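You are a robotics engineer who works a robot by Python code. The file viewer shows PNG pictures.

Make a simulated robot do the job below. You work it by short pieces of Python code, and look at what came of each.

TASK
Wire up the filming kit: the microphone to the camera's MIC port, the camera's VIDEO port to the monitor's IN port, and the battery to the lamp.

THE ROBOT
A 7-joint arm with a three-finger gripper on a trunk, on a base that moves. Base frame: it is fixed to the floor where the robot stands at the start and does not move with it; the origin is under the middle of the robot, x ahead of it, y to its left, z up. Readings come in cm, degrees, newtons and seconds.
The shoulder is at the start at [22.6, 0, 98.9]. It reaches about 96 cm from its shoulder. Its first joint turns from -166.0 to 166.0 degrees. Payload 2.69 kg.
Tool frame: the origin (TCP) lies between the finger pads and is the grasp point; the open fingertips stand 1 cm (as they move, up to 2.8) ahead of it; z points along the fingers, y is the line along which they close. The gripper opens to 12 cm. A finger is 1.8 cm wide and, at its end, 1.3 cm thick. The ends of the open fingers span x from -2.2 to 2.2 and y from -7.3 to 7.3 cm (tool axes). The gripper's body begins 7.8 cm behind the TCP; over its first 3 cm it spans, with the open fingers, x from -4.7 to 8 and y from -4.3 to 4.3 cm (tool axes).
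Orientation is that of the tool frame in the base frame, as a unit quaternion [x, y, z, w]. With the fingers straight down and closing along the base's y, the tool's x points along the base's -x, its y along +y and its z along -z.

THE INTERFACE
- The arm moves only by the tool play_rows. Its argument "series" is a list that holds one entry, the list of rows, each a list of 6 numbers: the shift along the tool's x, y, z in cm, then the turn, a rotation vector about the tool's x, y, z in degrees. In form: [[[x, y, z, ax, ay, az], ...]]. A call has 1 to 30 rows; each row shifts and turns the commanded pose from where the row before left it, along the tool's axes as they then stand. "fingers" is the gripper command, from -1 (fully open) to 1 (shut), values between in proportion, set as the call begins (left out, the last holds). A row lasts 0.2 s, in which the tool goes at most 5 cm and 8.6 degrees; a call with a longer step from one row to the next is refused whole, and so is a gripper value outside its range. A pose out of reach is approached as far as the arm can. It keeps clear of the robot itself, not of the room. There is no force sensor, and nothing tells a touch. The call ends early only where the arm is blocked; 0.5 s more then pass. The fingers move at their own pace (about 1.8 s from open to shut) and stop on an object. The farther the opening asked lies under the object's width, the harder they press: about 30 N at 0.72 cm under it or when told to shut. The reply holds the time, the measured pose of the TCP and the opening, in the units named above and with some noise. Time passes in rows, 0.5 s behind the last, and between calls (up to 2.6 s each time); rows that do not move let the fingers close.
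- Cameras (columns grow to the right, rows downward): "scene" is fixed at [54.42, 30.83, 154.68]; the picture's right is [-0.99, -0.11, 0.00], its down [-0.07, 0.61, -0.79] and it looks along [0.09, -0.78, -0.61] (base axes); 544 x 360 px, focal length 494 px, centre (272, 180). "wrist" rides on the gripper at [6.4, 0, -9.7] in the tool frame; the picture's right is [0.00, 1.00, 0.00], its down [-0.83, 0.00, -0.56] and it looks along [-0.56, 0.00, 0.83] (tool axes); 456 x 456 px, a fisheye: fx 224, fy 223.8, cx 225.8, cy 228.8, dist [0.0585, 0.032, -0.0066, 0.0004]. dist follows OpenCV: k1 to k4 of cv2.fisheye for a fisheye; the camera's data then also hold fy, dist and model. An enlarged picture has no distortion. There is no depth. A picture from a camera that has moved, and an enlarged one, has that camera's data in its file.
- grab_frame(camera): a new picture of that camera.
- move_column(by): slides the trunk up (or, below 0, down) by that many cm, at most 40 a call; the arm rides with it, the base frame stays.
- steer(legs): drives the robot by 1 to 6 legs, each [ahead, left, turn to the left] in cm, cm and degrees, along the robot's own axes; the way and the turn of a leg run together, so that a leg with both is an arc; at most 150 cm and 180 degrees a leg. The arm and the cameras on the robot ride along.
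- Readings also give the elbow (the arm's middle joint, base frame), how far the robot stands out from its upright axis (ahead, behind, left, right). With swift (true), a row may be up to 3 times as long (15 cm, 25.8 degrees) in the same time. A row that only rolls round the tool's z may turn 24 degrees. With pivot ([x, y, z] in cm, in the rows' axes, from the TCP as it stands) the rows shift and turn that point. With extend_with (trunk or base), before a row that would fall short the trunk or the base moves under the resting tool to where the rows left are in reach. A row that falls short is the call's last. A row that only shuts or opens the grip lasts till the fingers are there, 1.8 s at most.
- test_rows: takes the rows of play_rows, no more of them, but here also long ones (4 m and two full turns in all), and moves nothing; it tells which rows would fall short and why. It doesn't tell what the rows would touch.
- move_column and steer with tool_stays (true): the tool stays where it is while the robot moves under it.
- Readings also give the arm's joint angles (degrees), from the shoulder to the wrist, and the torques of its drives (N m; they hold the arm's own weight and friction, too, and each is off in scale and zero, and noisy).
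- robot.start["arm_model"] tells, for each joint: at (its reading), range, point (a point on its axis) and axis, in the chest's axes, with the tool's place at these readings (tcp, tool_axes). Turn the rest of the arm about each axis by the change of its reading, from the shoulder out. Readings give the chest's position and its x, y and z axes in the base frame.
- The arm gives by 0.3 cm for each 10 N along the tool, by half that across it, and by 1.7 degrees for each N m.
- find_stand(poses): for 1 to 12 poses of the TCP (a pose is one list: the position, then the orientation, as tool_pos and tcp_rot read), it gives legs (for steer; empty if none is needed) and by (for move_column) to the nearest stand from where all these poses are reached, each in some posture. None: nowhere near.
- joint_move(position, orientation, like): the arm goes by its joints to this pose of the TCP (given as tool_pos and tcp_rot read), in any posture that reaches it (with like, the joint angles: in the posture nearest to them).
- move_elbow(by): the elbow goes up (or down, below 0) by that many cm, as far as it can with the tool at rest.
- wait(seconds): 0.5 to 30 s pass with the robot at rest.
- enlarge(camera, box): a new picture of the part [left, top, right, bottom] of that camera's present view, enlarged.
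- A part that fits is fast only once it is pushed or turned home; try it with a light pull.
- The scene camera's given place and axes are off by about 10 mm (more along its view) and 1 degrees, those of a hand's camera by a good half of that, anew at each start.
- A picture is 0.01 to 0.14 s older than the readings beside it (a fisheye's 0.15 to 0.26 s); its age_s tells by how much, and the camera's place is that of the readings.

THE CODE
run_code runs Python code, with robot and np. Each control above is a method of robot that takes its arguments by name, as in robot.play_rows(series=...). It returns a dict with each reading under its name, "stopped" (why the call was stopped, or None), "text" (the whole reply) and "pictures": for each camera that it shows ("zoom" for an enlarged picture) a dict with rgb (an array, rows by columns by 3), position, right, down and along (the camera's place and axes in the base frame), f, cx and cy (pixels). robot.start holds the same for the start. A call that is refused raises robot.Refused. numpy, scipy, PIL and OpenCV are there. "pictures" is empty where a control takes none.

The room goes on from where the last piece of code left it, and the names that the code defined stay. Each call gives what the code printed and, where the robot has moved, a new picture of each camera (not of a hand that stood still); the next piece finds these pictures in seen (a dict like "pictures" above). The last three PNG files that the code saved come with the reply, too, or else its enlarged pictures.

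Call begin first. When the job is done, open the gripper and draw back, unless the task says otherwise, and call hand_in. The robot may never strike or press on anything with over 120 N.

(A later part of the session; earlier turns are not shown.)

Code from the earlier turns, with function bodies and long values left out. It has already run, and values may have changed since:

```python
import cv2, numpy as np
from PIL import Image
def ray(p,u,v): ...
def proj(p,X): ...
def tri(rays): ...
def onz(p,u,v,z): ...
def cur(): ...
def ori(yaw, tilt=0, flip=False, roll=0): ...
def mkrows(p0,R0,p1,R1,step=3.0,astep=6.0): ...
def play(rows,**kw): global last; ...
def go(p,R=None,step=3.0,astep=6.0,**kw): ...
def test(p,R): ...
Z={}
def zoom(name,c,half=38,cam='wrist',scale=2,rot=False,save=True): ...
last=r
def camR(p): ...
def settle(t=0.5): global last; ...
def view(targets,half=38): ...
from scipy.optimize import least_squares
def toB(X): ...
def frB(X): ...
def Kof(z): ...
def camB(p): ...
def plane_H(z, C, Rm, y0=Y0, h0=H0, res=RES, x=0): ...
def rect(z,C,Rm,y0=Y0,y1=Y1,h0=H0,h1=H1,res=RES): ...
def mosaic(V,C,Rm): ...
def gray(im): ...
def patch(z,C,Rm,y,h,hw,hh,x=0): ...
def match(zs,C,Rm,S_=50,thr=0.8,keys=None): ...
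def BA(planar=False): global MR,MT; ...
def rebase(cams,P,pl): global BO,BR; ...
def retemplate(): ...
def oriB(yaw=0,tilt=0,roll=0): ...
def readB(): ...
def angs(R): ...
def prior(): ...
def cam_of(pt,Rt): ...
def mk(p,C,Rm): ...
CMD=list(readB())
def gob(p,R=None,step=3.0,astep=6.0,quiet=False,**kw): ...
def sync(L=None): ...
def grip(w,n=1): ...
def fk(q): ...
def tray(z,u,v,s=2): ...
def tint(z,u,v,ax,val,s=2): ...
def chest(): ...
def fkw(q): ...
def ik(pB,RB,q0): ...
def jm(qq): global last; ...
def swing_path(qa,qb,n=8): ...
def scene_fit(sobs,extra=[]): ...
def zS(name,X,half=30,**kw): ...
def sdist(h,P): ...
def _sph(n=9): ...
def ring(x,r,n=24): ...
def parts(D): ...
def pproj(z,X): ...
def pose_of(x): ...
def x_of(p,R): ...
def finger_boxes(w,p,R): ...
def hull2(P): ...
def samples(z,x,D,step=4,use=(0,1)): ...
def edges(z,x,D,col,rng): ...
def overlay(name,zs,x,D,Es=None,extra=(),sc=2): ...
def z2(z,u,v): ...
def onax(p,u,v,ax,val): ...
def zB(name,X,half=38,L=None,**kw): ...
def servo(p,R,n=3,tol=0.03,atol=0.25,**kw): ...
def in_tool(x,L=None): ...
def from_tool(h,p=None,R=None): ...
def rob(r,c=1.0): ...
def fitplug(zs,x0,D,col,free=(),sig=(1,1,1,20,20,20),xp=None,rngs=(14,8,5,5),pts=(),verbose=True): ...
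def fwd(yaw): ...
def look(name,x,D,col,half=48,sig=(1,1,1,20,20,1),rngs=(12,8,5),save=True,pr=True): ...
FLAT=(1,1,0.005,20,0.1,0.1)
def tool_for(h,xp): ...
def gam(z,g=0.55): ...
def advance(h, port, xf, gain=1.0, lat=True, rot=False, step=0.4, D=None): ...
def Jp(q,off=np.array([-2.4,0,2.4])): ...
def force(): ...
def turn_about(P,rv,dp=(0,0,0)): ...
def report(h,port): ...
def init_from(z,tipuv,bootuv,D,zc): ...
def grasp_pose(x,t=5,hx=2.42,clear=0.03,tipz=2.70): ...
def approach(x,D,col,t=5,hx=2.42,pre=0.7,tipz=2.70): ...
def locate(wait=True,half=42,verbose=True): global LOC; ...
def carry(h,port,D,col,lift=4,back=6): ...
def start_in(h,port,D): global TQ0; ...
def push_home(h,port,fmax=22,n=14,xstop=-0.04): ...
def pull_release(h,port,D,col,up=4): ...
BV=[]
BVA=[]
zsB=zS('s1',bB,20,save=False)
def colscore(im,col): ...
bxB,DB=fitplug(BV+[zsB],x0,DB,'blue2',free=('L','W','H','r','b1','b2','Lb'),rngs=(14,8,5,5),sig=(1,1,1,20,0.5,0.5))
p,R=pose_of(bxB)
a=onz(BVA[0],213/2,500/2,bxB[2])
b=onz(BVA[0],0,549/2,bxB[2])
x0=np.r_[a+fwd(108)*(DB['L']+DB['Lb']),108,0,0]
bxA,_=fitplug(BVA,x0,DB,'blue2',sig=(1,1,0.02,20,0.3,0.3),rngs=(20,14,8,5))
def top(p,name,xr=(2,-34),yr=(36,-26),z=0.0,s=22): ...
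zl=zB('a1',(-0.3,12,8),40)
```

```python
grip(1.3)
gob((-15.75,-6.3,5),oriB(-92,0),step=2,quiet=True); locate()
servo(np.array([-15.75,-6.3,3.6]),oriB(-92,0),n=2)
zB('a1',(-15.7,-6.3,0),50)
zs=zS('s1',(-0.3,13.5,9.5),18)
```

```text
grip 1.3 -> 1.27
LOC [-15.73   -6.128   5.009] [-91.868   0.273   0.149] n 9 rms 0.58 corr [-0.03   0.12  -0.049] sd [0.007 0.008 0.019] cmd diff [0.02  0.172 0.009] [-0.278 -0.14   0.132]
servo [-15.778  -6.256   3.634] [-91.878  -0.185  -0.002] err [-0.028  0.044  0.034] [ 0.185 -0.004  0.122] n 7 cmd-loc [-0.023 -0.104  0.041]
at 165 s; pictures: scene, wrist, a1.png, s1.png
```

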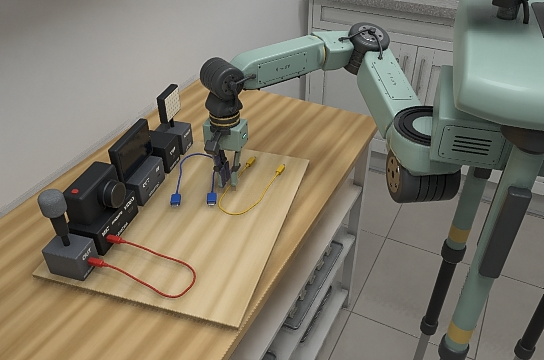

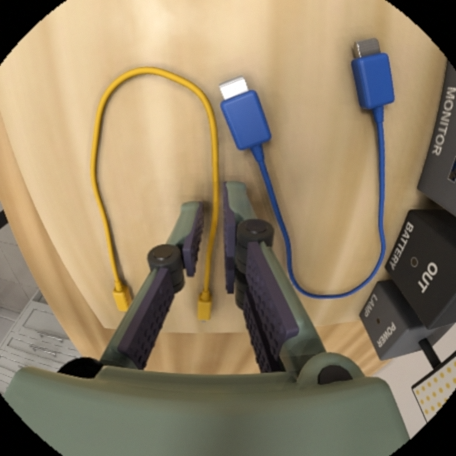

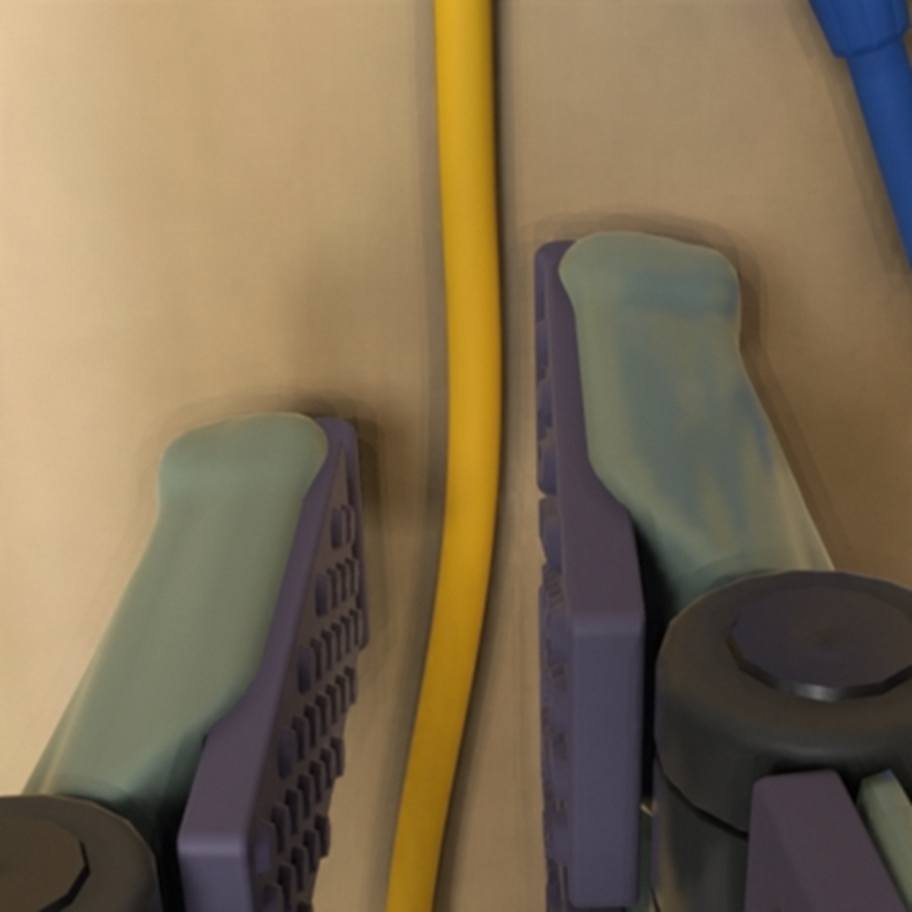

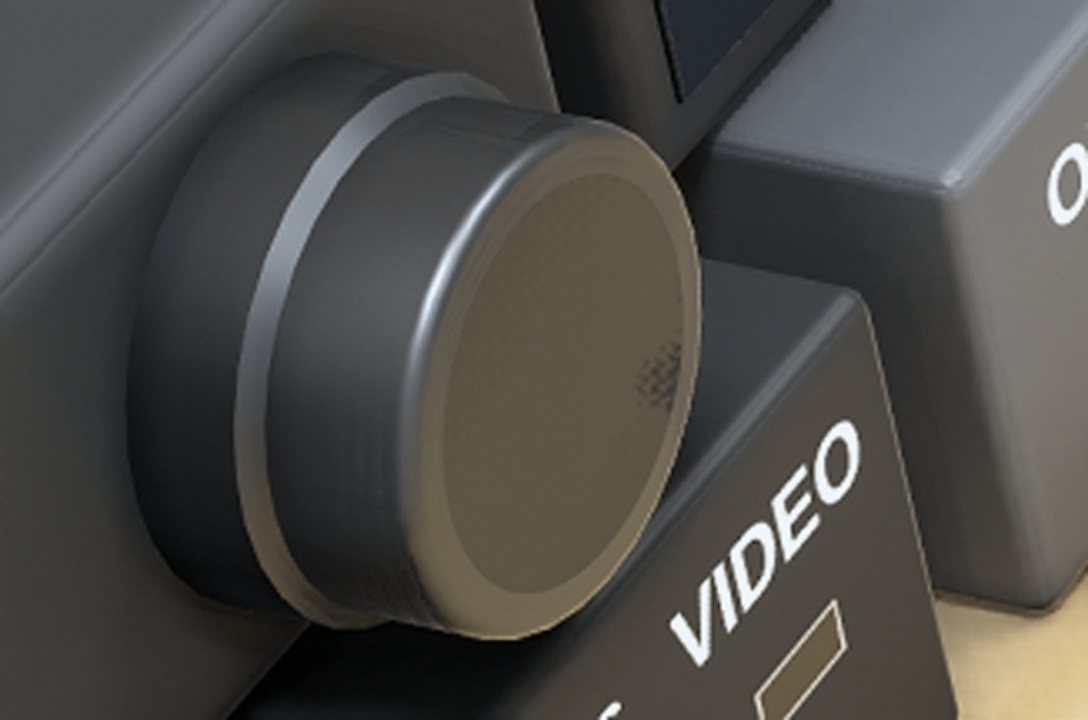

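```python
gob(CMD[0]+[0.1,0,2.5-LOC['p'][2]],step=0.5,quiet=True); locate()
gob(CMD[0]+[-3.4,0,0],step=0.6)
gob(CMD[0]+[0.3,0,0],quiet=True)
gob(CMD[0]+[0,0,5],step=1.0,quiet=True); locate()
top(LOC['full'],'t1',xr=(2,-30),yr=(15,-25),s=26)
obsL=[(zs,uv) for uv in [(444,465),(470,560),(525,594),(600,550),(660,440),(686,300),(665,210),(605,172),(530,205),(475,300)]]+[(zl,uv) for uv in [(632,640),(650,688),(710,706),(660,543),(740,446),(850,336),(800,704),(900,680)]]
def resL(v):
    r=[]
    for z,uv in obsL:
        X=onax(z,uv[0]/2,uv[1]/2,0,v[0]); r.append(np.hypot(X[1]-v[1],X[2]-v[2])-v[3])
    return r
s=least_squares(resL,[-0.5,13.6,9.5,2]); print('lens',s.x,np.abs(s.fun).max())
for uv in [(590,665),(606,722),(680,468)]:
    X=onax(zl,uv[0]/2,uv[1]/2,0,s.x[0]+0.1); print(np.hypot(X[1]-s.x[1],X[2]-s.x[2]))
```

```text
LOC [-15.662  -6.326   2.509] [-91.862  -0.138   0.076] n 7 rms 0.71 corr [-0.018  0.003 -0.038] sd [0.014 0.009 0.022] cmd diff [ 0.038  0.034 -0.032] [-0.45  -0.375 -0.135]
at [-19.045  -6.243   2.403] err [ 0.056  0.117 -0.138] rot err [-0.337 -0.356 -0.195] w 1.23 q [72.2, 104.7, -79.5, 125.5, -71.9, 89.6, -32.6]
LOC [-18.861  -6.275   7.537] [-91.906  -0.211  -0.029] n 7 rms 0.45 corr [-0.026  0.101  0.028] sd [0.018 0.015 0.027] cmd diff [-0.06   0.085 -0.004] [-0.374 -0.272 -0.179]
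lens [-0.787 13.737  9.617  2.082] 0.09139335529395165
2.5074587620303688
2.5372557144072045
2.573844920004406
at 171 s; pictures: scene, wrist, t1.png
```

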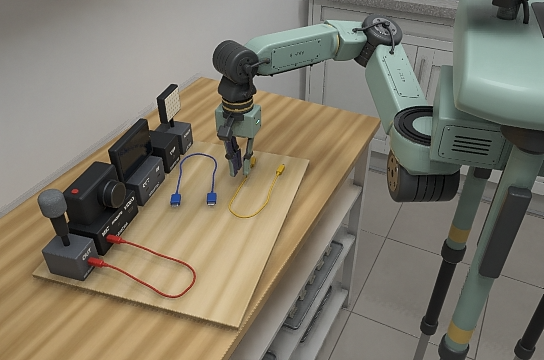

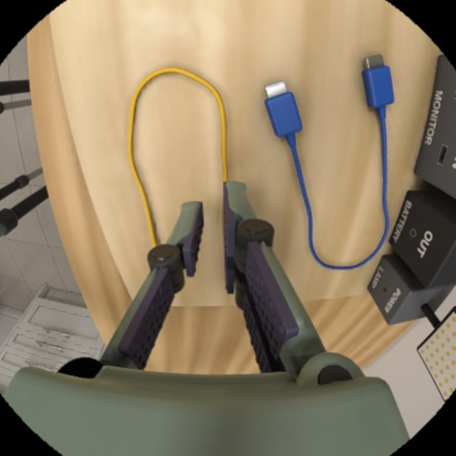

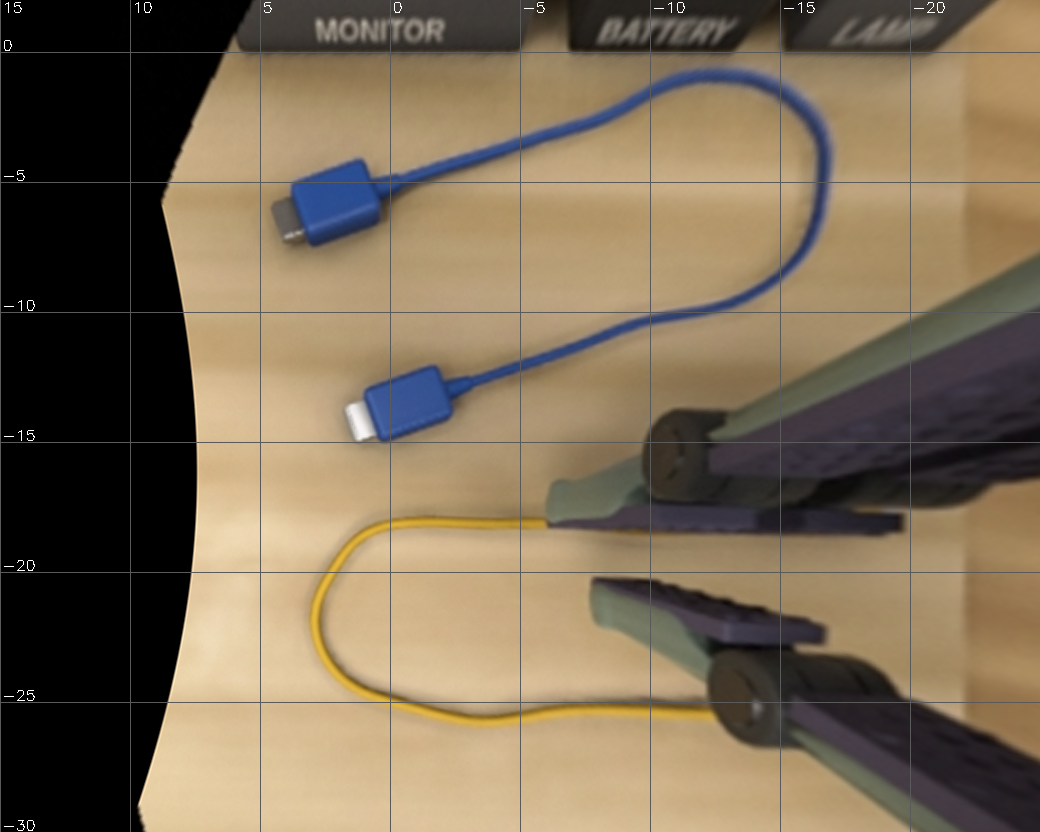

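```python
gob((-20,5,20),oriB(0),step=2.5)
qa=np.array(last['joint angles']); qb,e,_=ik(np.array((-20,3,20)),oriB(0),np.array([-72.9,111.7,59.1,111.0,57.3,108.3,131.2])); print(qb,e)
for pB,RB in [((-5.7,1,2.7),oriB(110,5)),((-13,-2,2.7),oriB(110,7)),((-2.6,-2.3,5),oriB(0,5)),((-3.2,10.3,5),oriB(0,7)),((-11,10.3,6),oriB(0,7))]:
    print(pB,ik(np.array(pB),RB,qb)[:2])
path=swing_path(qa,qb)
for qq in path: a,b,pts=fkw(qq); print(toB(a),toB(pts[5]))
```

```text
at [-20.024   5.207  20.063] err [-0.024  0.207  0.063] rot err [-0.011  0.114 -0.648] w 1.3 q [49.5, 109.3, -57.8, 110.4, -58.7, 110.9, -106.3]
[-70.731 112.715  59.656 110.989  56.47  107.264 129.048] 2.8695356958627975e-05
(-5.7, 1, 2.7) (array([-50.846, 110.871,  92.733,  97.199,  71.727,  89.405,  25.745]), np.float64(0.0013105706467374096))
(-13, -2, 2.7) (array([-54.701, 119.2  ,  93.334, 112.09 ,  65.674,  83.359,  17.041]), np.float64(0.0013608919731889124))
(-2.6, -2.3, 5) (array([-48.427, 102.516,  82.359,  95.287,  80.448,  92.895, 132.646]), np.float64(0.00031160910870653424))
(-3.2, 10.3, 5) (array([-61.949, 100.871,  81.081,  94.954,  82.186,  91.957, 146.455]), np.float64(0.0003271846674834933))
(-11, 10.3, 6) (array([-72.504, 100.828,  76.409, 110.404,  79.415,  93.259, 140.9  ]), np.float64(0.0002595295148867831))
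[-21.354  15.085  35.507] [-15.986   2.63   54.747]
[-24.824  16.513  50.737] [-10.471  -0.227  58.975]
[-26.77   11.251  61.023] [-5.436  1.652 58.411]
[-26.447   3.409  64.673] [-4.354  7.594 57.709]
[-24.308  -4.359  61.573] [-7.987 12.401 58.953]
[-20.622  -9.168  51.485] [-13.505  11.705  59.718]
[-17.628  -6.939  35.956] [-17.364   6.622  55.195]
[-20.   3.  20.] [-20.005   2.996  43.54 ]
at 174 s; pictures: scene, wrist
```

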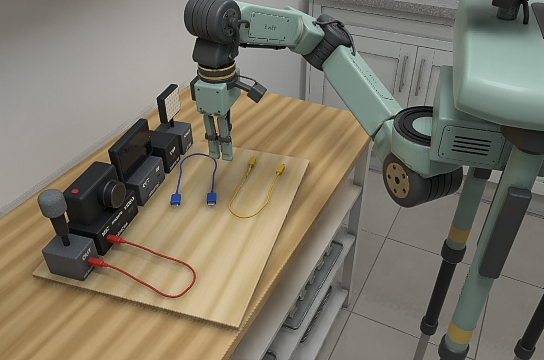

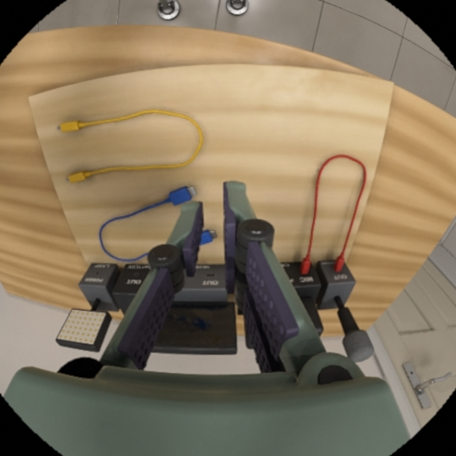

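```python
for qq in path: jm(qq)
CMD[:]=readB(); locate(); sync()
grip(2.1)
gob((-14,-1,9),oriB(26,0),step=2); locate()
zs=zS('s1',LOC['p']+[0,0,2],26,save=False)
ex=[]
for xv in (-2.2,-2.45,-2.7):
    ex.append(LOC['p']+LOC['R'].apply([[xv,2.3,2.6],[xv,2.3,-8]]))
for zv in (-2,-3,-4): ex.append(LOC['p']+LOC['R'].apply([[-3,2.3,zv],[3,2.3,zv]]))
overlay('s1',[zs],bxB,DB,extra=ex)
```

```text
[ 34. 107. -43.  88. -44. 107. -77.] -> [43.8, 116.1, -52.8, 87.8, -33.3, 98.6, -86.8] [73.51, -34.7, 119.02] None
[ 19. 104. -28.  68. -30. 103. -47.] -> [19.7, 104.6, -28.5, 68.1, -29.7, 102.9, -47.4] [70.5, -32.74, 134.51] None
[  4. 103. -14.  55. -16. 100. -18.] -> [5.1, 103.5, -14.5, 55.0, -14.7, 100.3, -18.5] [67.59, -37.51, 144.58] None
[-11. 103.   1.  51.  -1.  99.  11.] -> [-9.5, 103.6, -0.8, 49.8, 0.8, 99.4, 10.4] [66.45, -45.24, 148.29] None
[-26. 104.  16.  55.  13.  99.  41.] -> [-25.8, 104.0, 16.3, 55.3, 12.4, 99.4, 41.4] [67.21, -53.29, 144.92] None
[-41. 106.  30.  68.  28. 101.  70.] -> [-45.7, 109.1, 36.9, 68.8, 20.4, 98.5, 75.2] [69.69, -58.47, 134.92] None
[-56. 109.  45.  88.  42. 104. 100.] -> [-61.9, 115.6, 51.7, 88.2, 34.7, 98.3, 106.6] [73.2, -57.01, 119.37] None
[-71. 113.  60. 111.  56. 107. 129.] -> [-69.7, 111.1, 58.4, 110.9, 57.4, 109.1, 128.1] [72.71, -46.71, 103.68] None
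LOC [-19.931   3.085  19.999] [-0.028  0.122  0.1  ] n 11 rms 0.65 corr [-0.02  -0.012 -0.061] sd [0.02  0.015 0.022] cmd diff [-0.018 -0.057 -0.064] [0.203 0.003 0.277]
grip 2.1 -> 2.07
at [-14.011  -0.942   9.083] err [-0.011  0.058  0.083] rot err [-0.29   0.508  0.005] w 2.07 q [-61.5, 110.5, 76.8, 111.7, 65.6, 93.9, 101.3]
LOC [-13.928  -1.017   9.086] [26.163 -0.293 -0.182] n 12 rms 0.31 corr [ 0.048 -0.033 -0.03 ] sd [0.007 0.005 0.014] cmd diff [ 0.072 -0.017  0.086] [-0.292  0.184  0.163]
at 188 s; pictures: scene, wrist, s1.png
```

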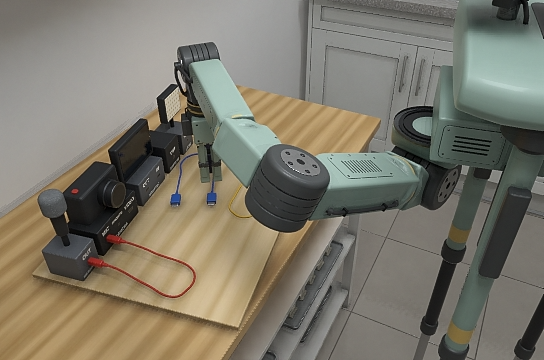

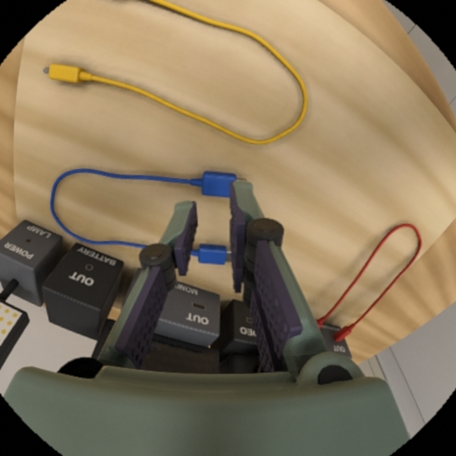

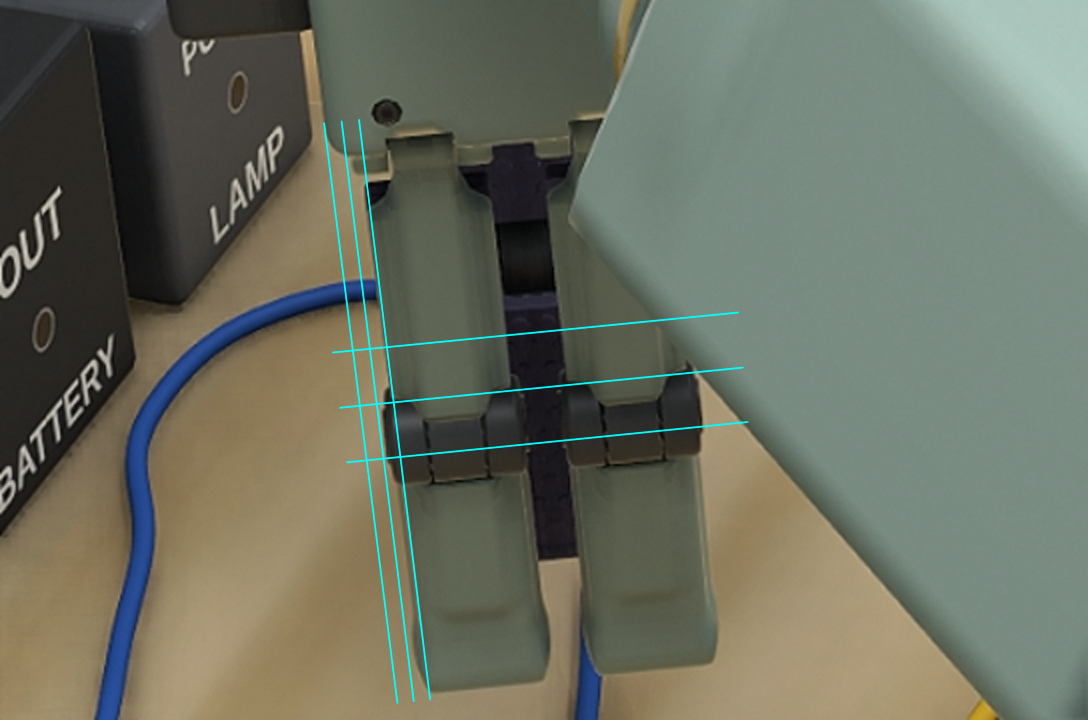

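```python
DB.update(pw=1.38,ph=0.46,cl=0.18,cr=0.1)
bxA[2]=0.4;bxA[4:]=0;bxB[2]=0.4;bxB[4:]=0
gob((-11,0,8.5),oriB(110,5),step=2); locate()
bxA,h=look('o1',bxA,DB,'blue2',sig=FLAT,save=False)
bxA,h=approach(bxA,DB,'blue3',t=5,hx=2.42,pre=0.7,tipz=2.76)
```

```text
at [-11.167  -0.052   8.513] err [-0.167 -0.052  0.013] rot err [-0.178  0.197  0.261] w 2.07 q [-56.6, 113.4, 82.5, 105.2, 66.8, 95.4, 20.3]
LOC [-10.996  -0.062   8.483] [110.353   4.819   0.302] n 13 rms 1.08 corr [ 0.081  0.01  -0.018] sd [0.007 0.003 0.012] cmd diff [ 0.004 -0.062 -0.017] [-0.274  0.221  0.354]
plug [ -6.591   3.41    0.401 109.98   -0.018   0.015] sd [0.005 0.005 0.005 0.122 0.099 0.099] n [124] med 0.32 {}
  in hand [ 1.04  -5.38  -8.17  -0.374 -4.834 -0.318]
grip 2.7659373532793934 -> 2.76
plug [ -6.587   3.406   0.395 109.901  -0.024   0.013] sd [0.004 0.005 0.005 0.104 0.098 0.097] n [167] med 0.5 {}
  in hand [ 2.357 -0.03  -4.348 -0.395 -4.908 -0.26 ]
servo [-5.696  0.997  4.183] [109.788   4.907   0.271] err [-0.007  0.071 -0.088] [-0.18   0.223 -0.112] n 7 cmd-loc [-0.057  0.076  0.074]
plug [ -6.585   3.415   0.389 109.806  -0.021   0.012] sd [0.004 0.005 0.005 0.1   0.098 0.097] n [171] med 0.5 {}
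  in hand [ 2.242 -0.    -4.     0.018 -4.928 -0.257]
plug [ -6.594   3.424   0.384 109.846  -0.057   0.02 ] sd [0.004 0.005 0.005 0.088 0.096 0.096] n [179] med 0.42 {}
  in hand [ 2.317 -0.093 -3.     0.022 -5.008 -0.254]
LOC [-5.649  0.87   2.786] [109.788   4.896   0.228] n 7 rms 1.39 corr [ 0.073 -0.05   0.04 ] sd [0.002 0.003 0.005] cmd diff [-0.002 -0.1   -0.007] [-0.375  0.112  0.087]
want [-5.698  0.943  2.771]
plug [ -6.593   3.423   0.378 109.854  -0.102   0.026] sd [0.004 0.005 0.005 0.085 0.095 0.096] n [180] med 0.38 {}
  in hand [ 2.507  0.014 -2.631  0.066 -4.998 -0.197]
at 200 s; pictures: scene, wrist, o1.png
```

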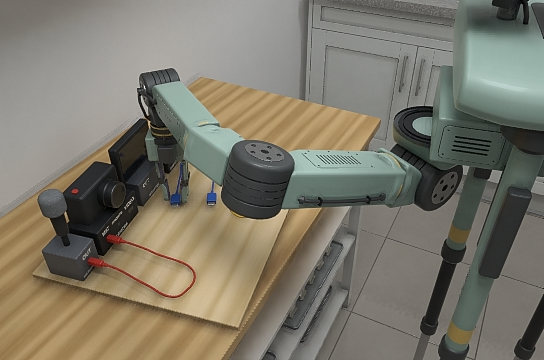

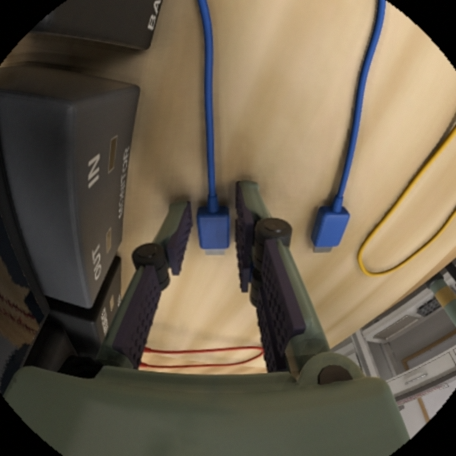

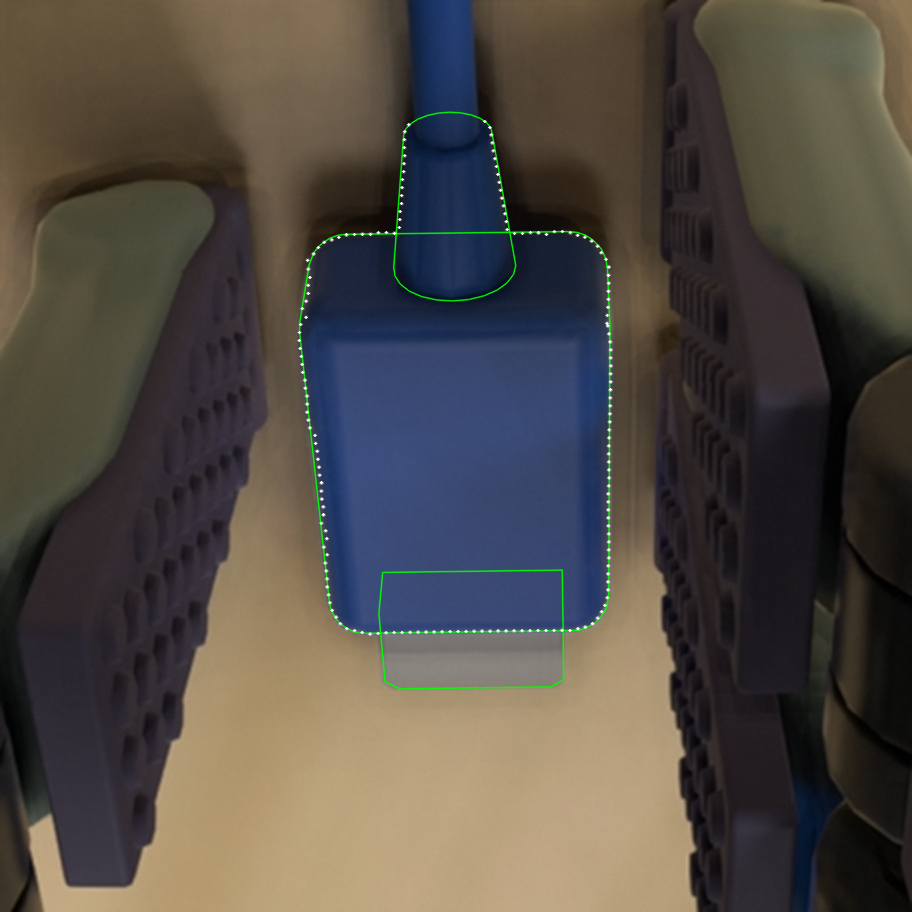

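```python
def flat(x,z=0.4):
    x=np.array(x); x[2]=z; x[4:]=0; return x
FLAT=(1,1,0.002,20,0.03,0.03)
gob(CMD[0]+[0,0,-0.06],quiet=True)
grip(1.3); locate()
bxA,hA2=look('o1',flat(bxA),DB,'blue3',sig=FLAT,rngs=(12,8,5))
Z['gA']=Z['o1']
```

```text
grip 1.3 -> 2.11
LOC [-5.654  0.863  2.745] [109.815   5.398   0.213] n 7 rms 1.17 corr [ 0.125 -0.008  0.061] sd [0.002 0.003 0.005] cmd diff [-0.007 -0.107  0.012] [0.103 0.268 0.113]
plug [ -6.593   3.428   0.399 109.657  -0.002  -0.003] sd [0.004 0.003 0.002 0.095 0.03  0.03 ] n [173] med 0.5 {}
  in hand [ 2.499  0.005 -2.592 -0.158 -5.4   -0.23 ]
at 202 s; pictures: scene, wrist, o1.png
```

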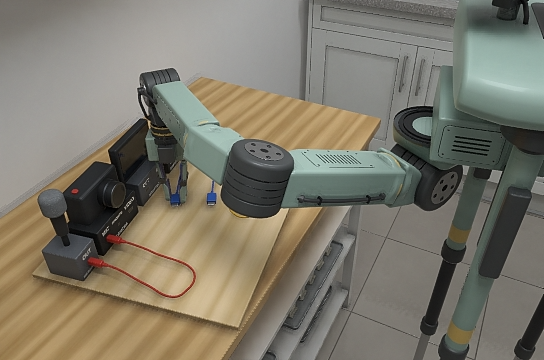

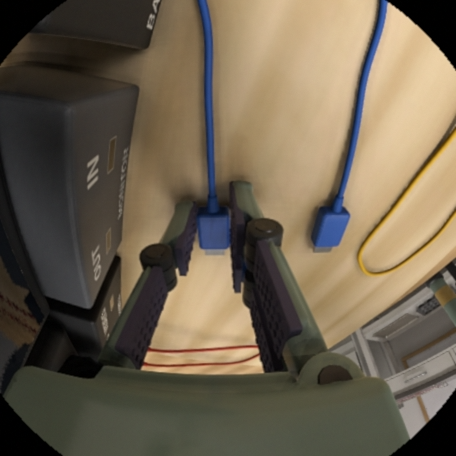

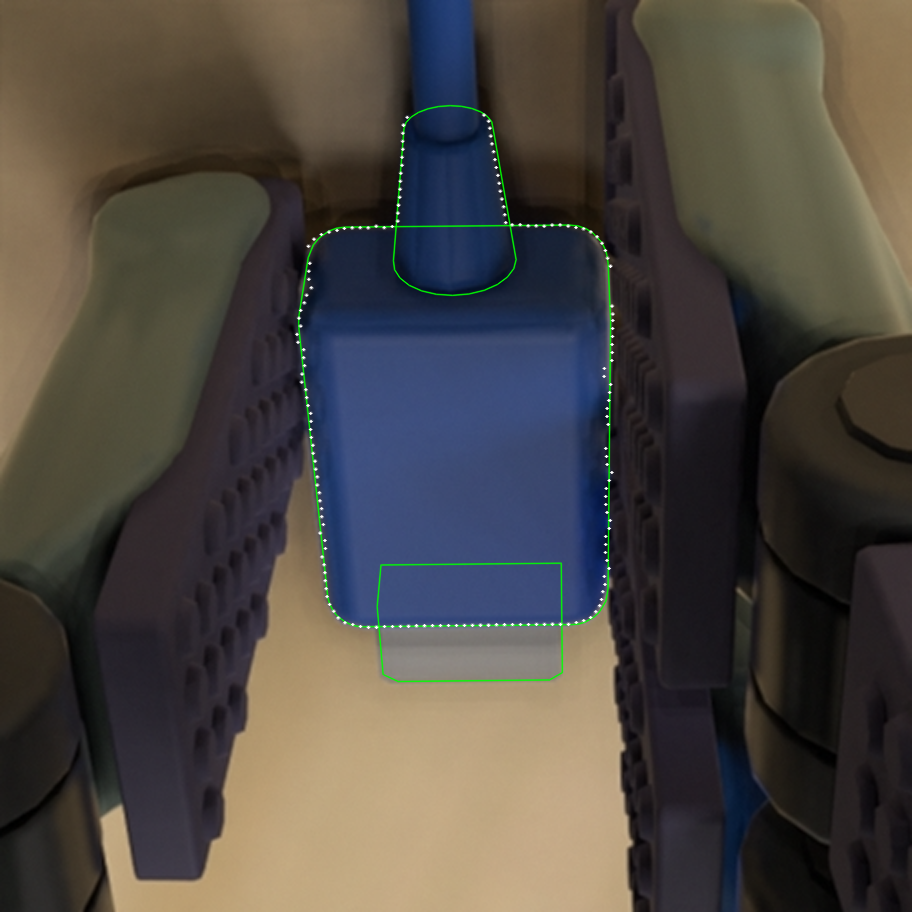

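```python
hA2[5]=0; hA2[3]=0
h2=carry(hA2,'miP',DB,'blue3',lift=4,back=7)
```

```text
at [-11.886  -2.419   6.293] err [-0.154 -0.099  0.143] rot err [0.159 0.006 0.158] w 2.11 q [-57.9, 101.1, 75.0, 114.3, 78.2, 96.0, 122.1]
at [-4.996 -2.404  5.203] err [ 0.036 -0.084  0.053] rot err [ 0.039 -0.005  0.267] w 2.11 q [-50.8, 100.6, 79.1, 101.0, 81.7, 95.3, 128.9]
LOC [-5.006 -2.391  5.242] [0.371 5.529 0.156] n 15 rms 0.69 corr [ 0.023  0.054 -0.012] sd [0.002 0.002 0.004] cmd diff [ 0.026 -0.071  0.092] [ 0.157 -0.129  0.37 ]
plug [-2.257 -2.355  2.893  0.768  0.107  0.557] sd [0.005 0.005 0.005 0.106 0.096 0.386] n [175] med 0.8 {}
  in hand [ 2.51   0.011 -2.603  0.399 -5.423  0.439]
  was     [ 2.499  0.005 -2.592  0.    -5.4    0.   ]
at 210 s; pictures: scene, wrist, o1.png, s1.png
```

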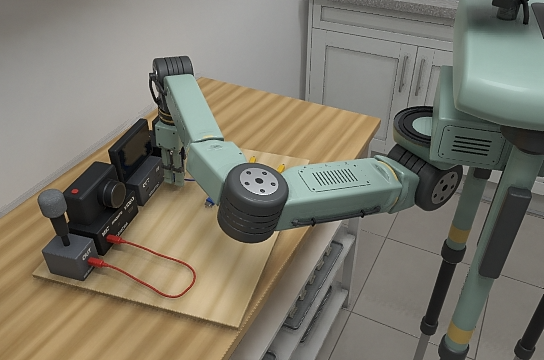

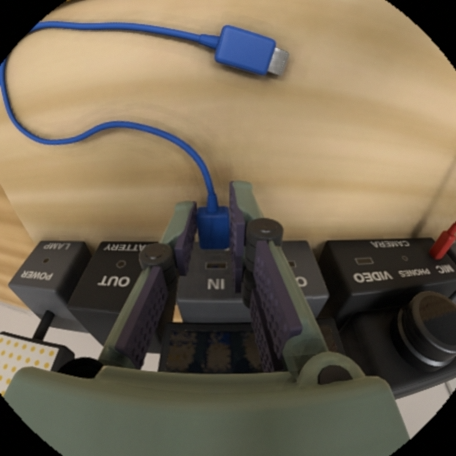

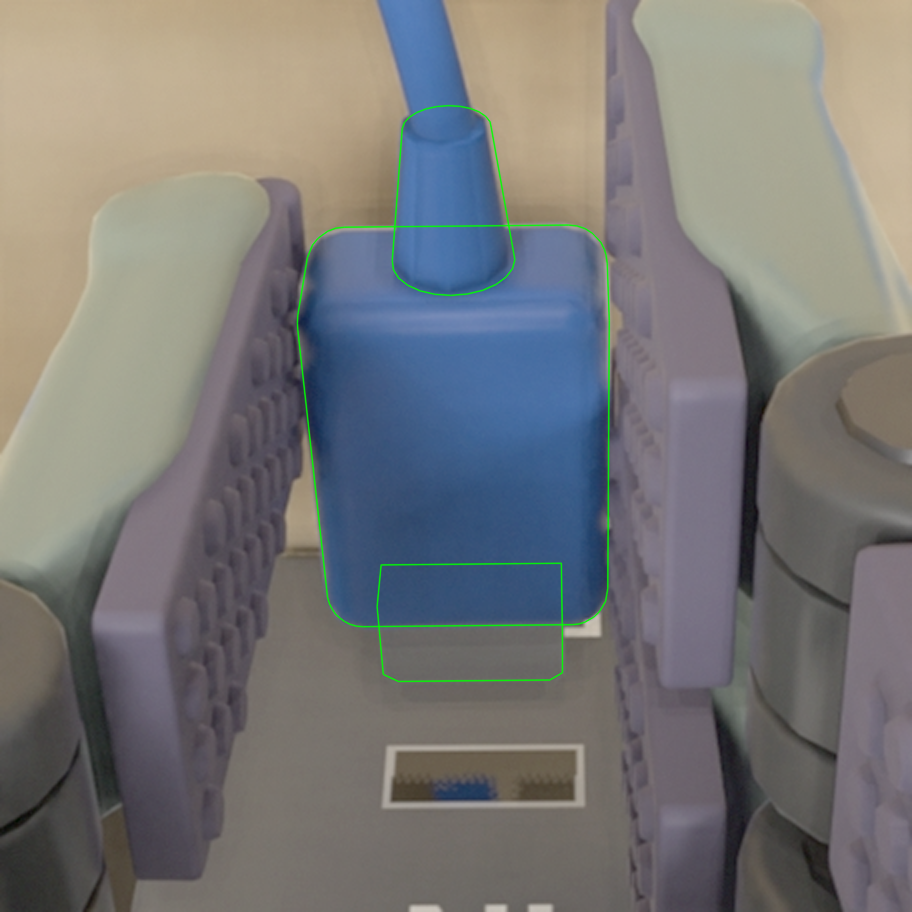

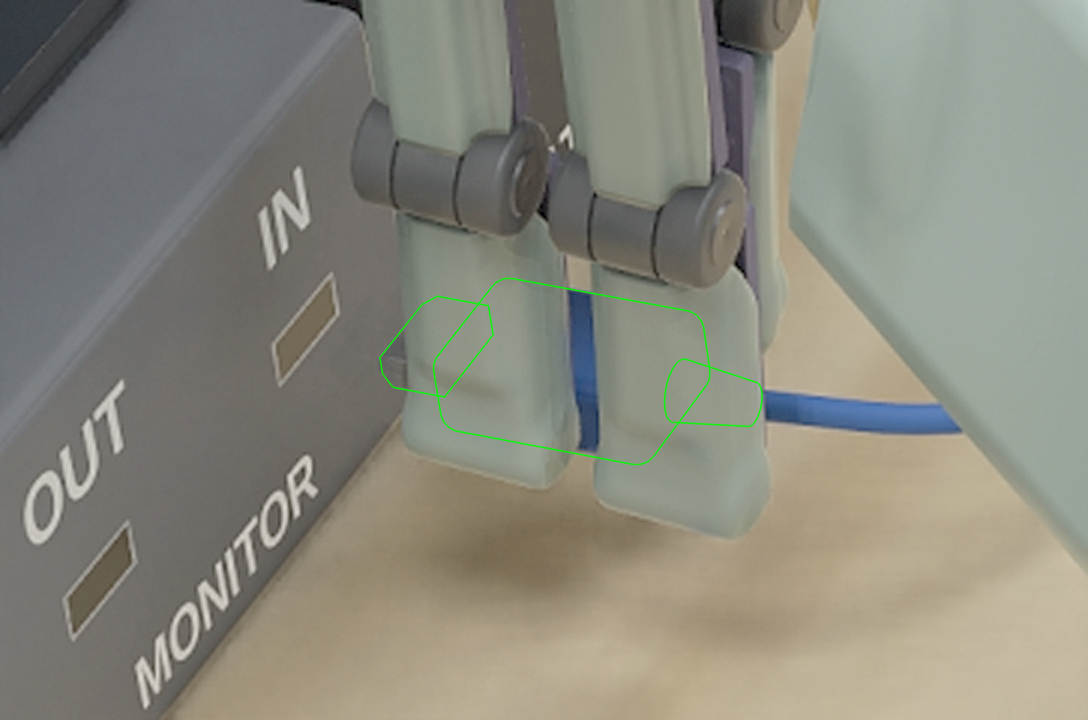

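```python
hA2[3]=0.1
advance(hA2,'miP',-2.1,rot=True,D=DB)
xg=start_in(hA2,'miP',DB)
z=zB('o1',xg[:3]+[0.0,0,0],34,save=False); overlay('o1',[gam(z)],xg,DB)
```

```text
front [-2.178 -0.029 -0.054] tip [-1.278 -0.033 -0.055] ang [-0.266 -0.096 -0.154] cmd-loc [ 0.049  0.08  -0.042] [-0.002  0.033 -0.104] n 14 tq [2.44, 15.68, -9.25, -0.73, 0.08, -0.12, 0.28]
front [-1.912 -0.053 -0.05 ] tip [-1.012 -0.057 -0.051] ang [-0.271 -0.083 -0.16 ] cmd-loc [0.058 0.113 0.004] [ 0.157 -0.051  0.167] n 14 tq [2.12, 15.74, -9.37, -0.27, 0.09, -0.16, 0.35]
front [-1.62   0.038 -0.057] tip [-0.72   0.034 -0.059] ang [-0.239 -0.113 -0.158] cmd-loc [0.076 0.07  0.051] [ 0.155 -0.08   0.135] n 15 tq [2.4, 16.26, -8.96, -0.01, 0.03, -0.13, 0.34]
front [-1.273 -0.008 -0.001] tip [-0.373 -0.013 -0.002] ang [-0.268 -0.097 -0.168] cmd-loc [-0.     0.091  0.036] [ 0.166 -0.064  0.164] n 14 tq [2.23, 16.09, -9.3, -0.12, 0.13, -0.16, 0.33]
front [-1.18   0.019 -0.01 ] tip [-0.28   0.015 -0.012] ang [-0.277 -0.117 -0.171] cmd-loc [0.079 0.07  0.046] [ 0.168 -0.085  0.172] n 14 tq [2.44, 16.12, -8.81, -0.36, 0.08, -0.11, 0.26]
front [-0.786  0.022 -0.007] tip [ 0.114  0.019 -0.01 ] ang [-0.218 -0.245 -0.142] cmd-loc [0.06  0.064 0.042] [ 0.139 -0.213  0.113] n 14 tq [2.72, 17.01, -10.08, -0.86, 0.53, -0.72, 0.33]
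   F [ 2.512 -0.548  1.843]
front [-0.635  0.012 -0.001] tip [ 0.265  0.008 -0.009] ang [-0.273 -0.525 -0.097] cmd-loc [0.133 0.067 0.027] [ 0.093 -0.492  0.168] n 14 tq [2.85, 16.81, -10.9, -1.2, 1.15, -1.41, 0.35]
   F [ 6.075 -1.005  1.812]
at 217 s; pictures: scene, wrist, o1.png
```

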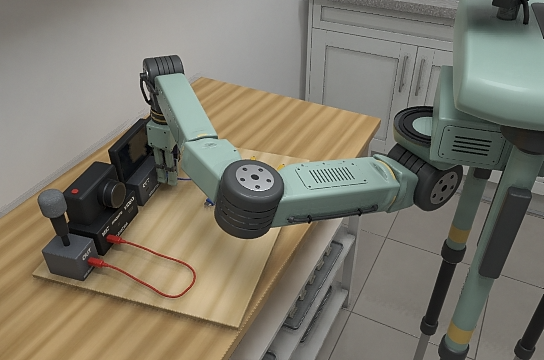

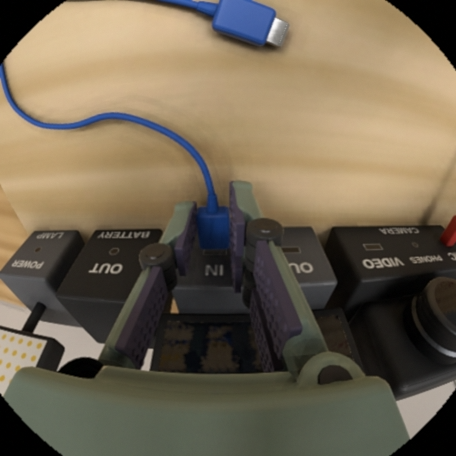

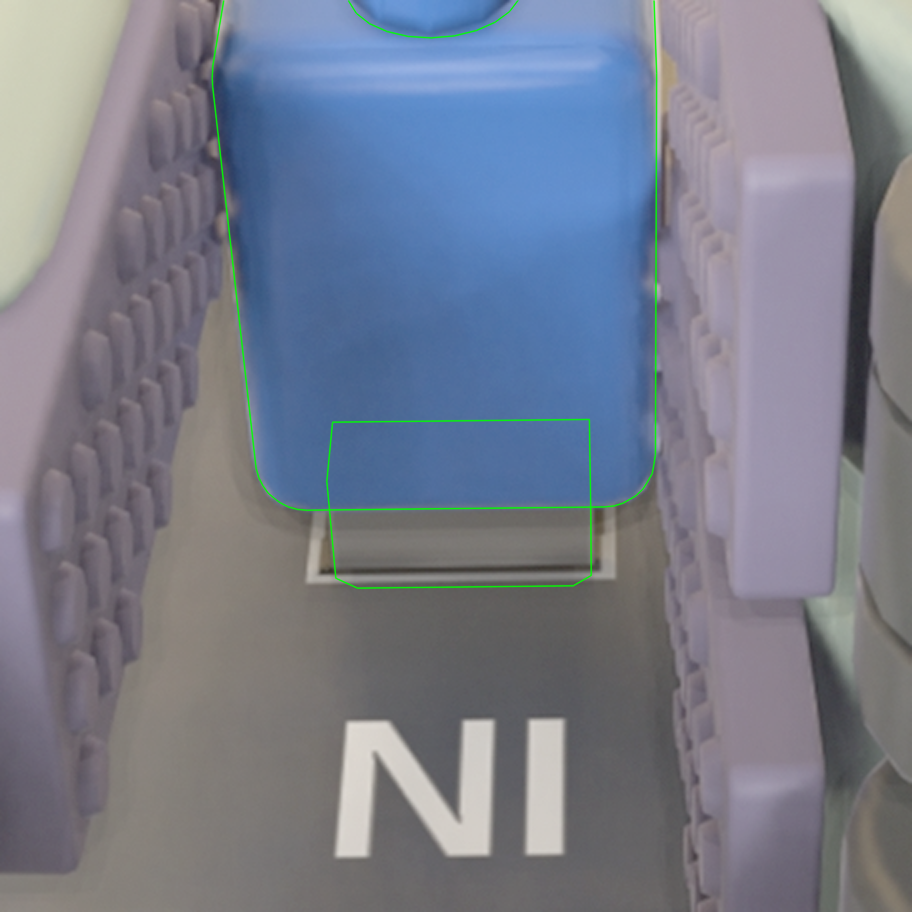

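```python
xg=push_home(hA2,'miP',xstop=-0.06)
z=zB('o1',xg[:3]+[-0.6,0,0],40,save=False); overlay('o1',[gam(z)],xg,DB)
```

```text
front [-0.536  0.005 -0.008] ang [ 0.189 -0.1    0.225] cmd-loc [0.235 0.109 0.034] F [ 8.674 -0.223  1.371] n 14 w 2.11
front [-0.417 -0.013 -0.007] ang [ 0.165 -0.262  0.036] cmd-loc [0.309 0.118 0.025] F [13.02  -1.436  0.807] n 14 w 2.11
front [-0.159 -0.022 -0.01 ] ang [ 0.166 -0.14   0.003] cmd-loc [0.256 0.126 0.034] F [11.071 -1.086  0.961] n 14 w 2.11
front [-0.134 -0.022 -0.01 ] ang [ 0.202 -0.144  0.027] cmd-loc [0.351 0.129 0.033] F [11.002 -1.629  0.386] n 14 w 2.11
front [ 0.002 -0.021 -0.008] ang [ 0.192 -0.084  0.006] cmd-loc [0.337 0.126 0.035] F [10.737 -1.143 -0.024] n 14 w 2.11
front [ 0.009 -0.019 -0.007] ang [ 0.018 -0.253 -0.072] cmd-loc [0.443 0.113 0.026] F [13.307  0.904  0.978] n 14 w 2.11
front [ 0.011 -0.019 -0.007] ang [ 0.049 -0.414 -0.036] cmd-loc [0.555 0.116 0.018] F [17.75   0.162 -0.509] n 14 w 2.11
hard stop
at 223 s; pictures: scene, wrist, o1.png
```

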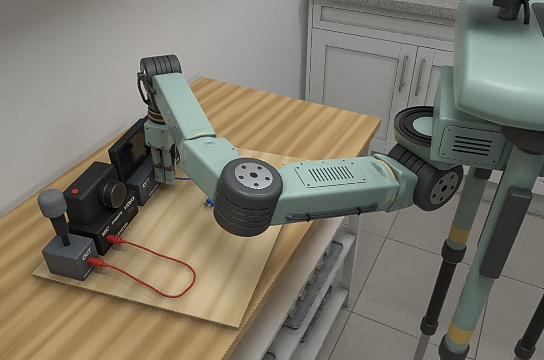

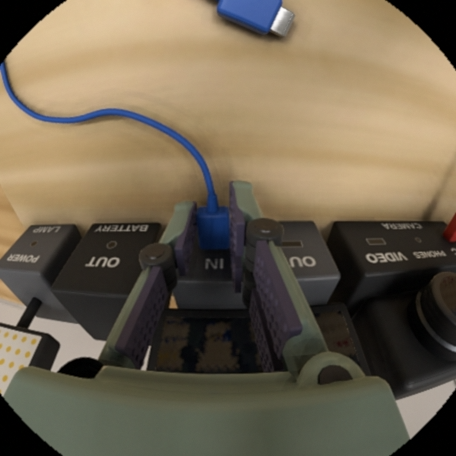

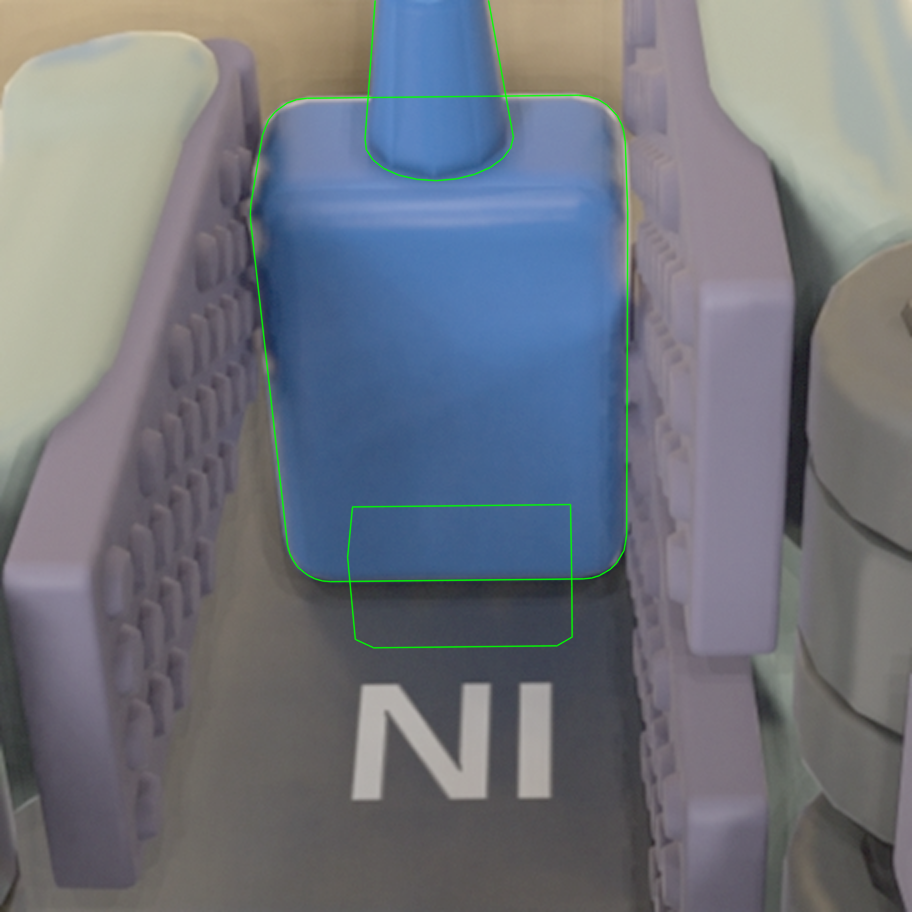

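```python
pull_release(hA2,'miP',DB,'blue3')
gob((-13,-1,9.5),oriB(0,0),step=2); grip(6); locate()
top(LOC['full'],'t1',xr=(2,-30),yr=(15,-25),s=26,z=0.4)
za=zB('a1',(-13.5,-1,0.4),50)
```

```text
front [ 0.01  -0.016 -0.01 ] ang [0.06  0.038 0.024] cmd-loc [-0.063  0.117  0.062] F [-2.849 -1.373  1.035] n 14 w 2.11
moved under pull -0.0009902311017473409
front [ 0.01  -0.016 -0.009] ang [ 0.002 -0.209 -0.012] cmd-loc [0.066 0.111 0.049] F [ 3.414 -0.282 -0.098] n 14 w 2.11
grip 3.0659373532793937 -> 3.07
LOC [-4.657 -2.285  9.365] [-0.088  5.199  0.007] n 16 rms 0.85 corr [0.042 0.055 0.019] sd [0.005 0.004 0.004] cmd diff [-0.01  -0.065 -0.136] [0.001 0.167 0.116]
plug [ 0.005 -2.335  2.804  0.045 -0.492 -0.541] sd [0.007 0.007 0.005 0.149 0.257 0.555] n [140] med 0.52 {}
  in hand [ 4.048 -0.044 -6.956  0.134 -5.692 -0.536]
at [-13.104  -1.054   9.333] err [-0.104 -0.054 -0.167] rot err [ 0.228  0.022 -0.192] w 2.99 q [-59.0, 105.8, 74.0, 110.3, 69.7, 98.9, 126.0]
grip 6 -> 6.01
LOC [-13.042  -1.089   9.344] [-0.08   0.174  0.167] n 16 rms 0.53 corr [0.048 0.03  0.036] sd [0.007 0.004 0.012] cmd diff [-0.042 -0.089 -0.156] [ 0.166 -0.175 -0.081]
at 232 s; pictures: scene, wrist, o1.png, t1.png, a1.png
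```

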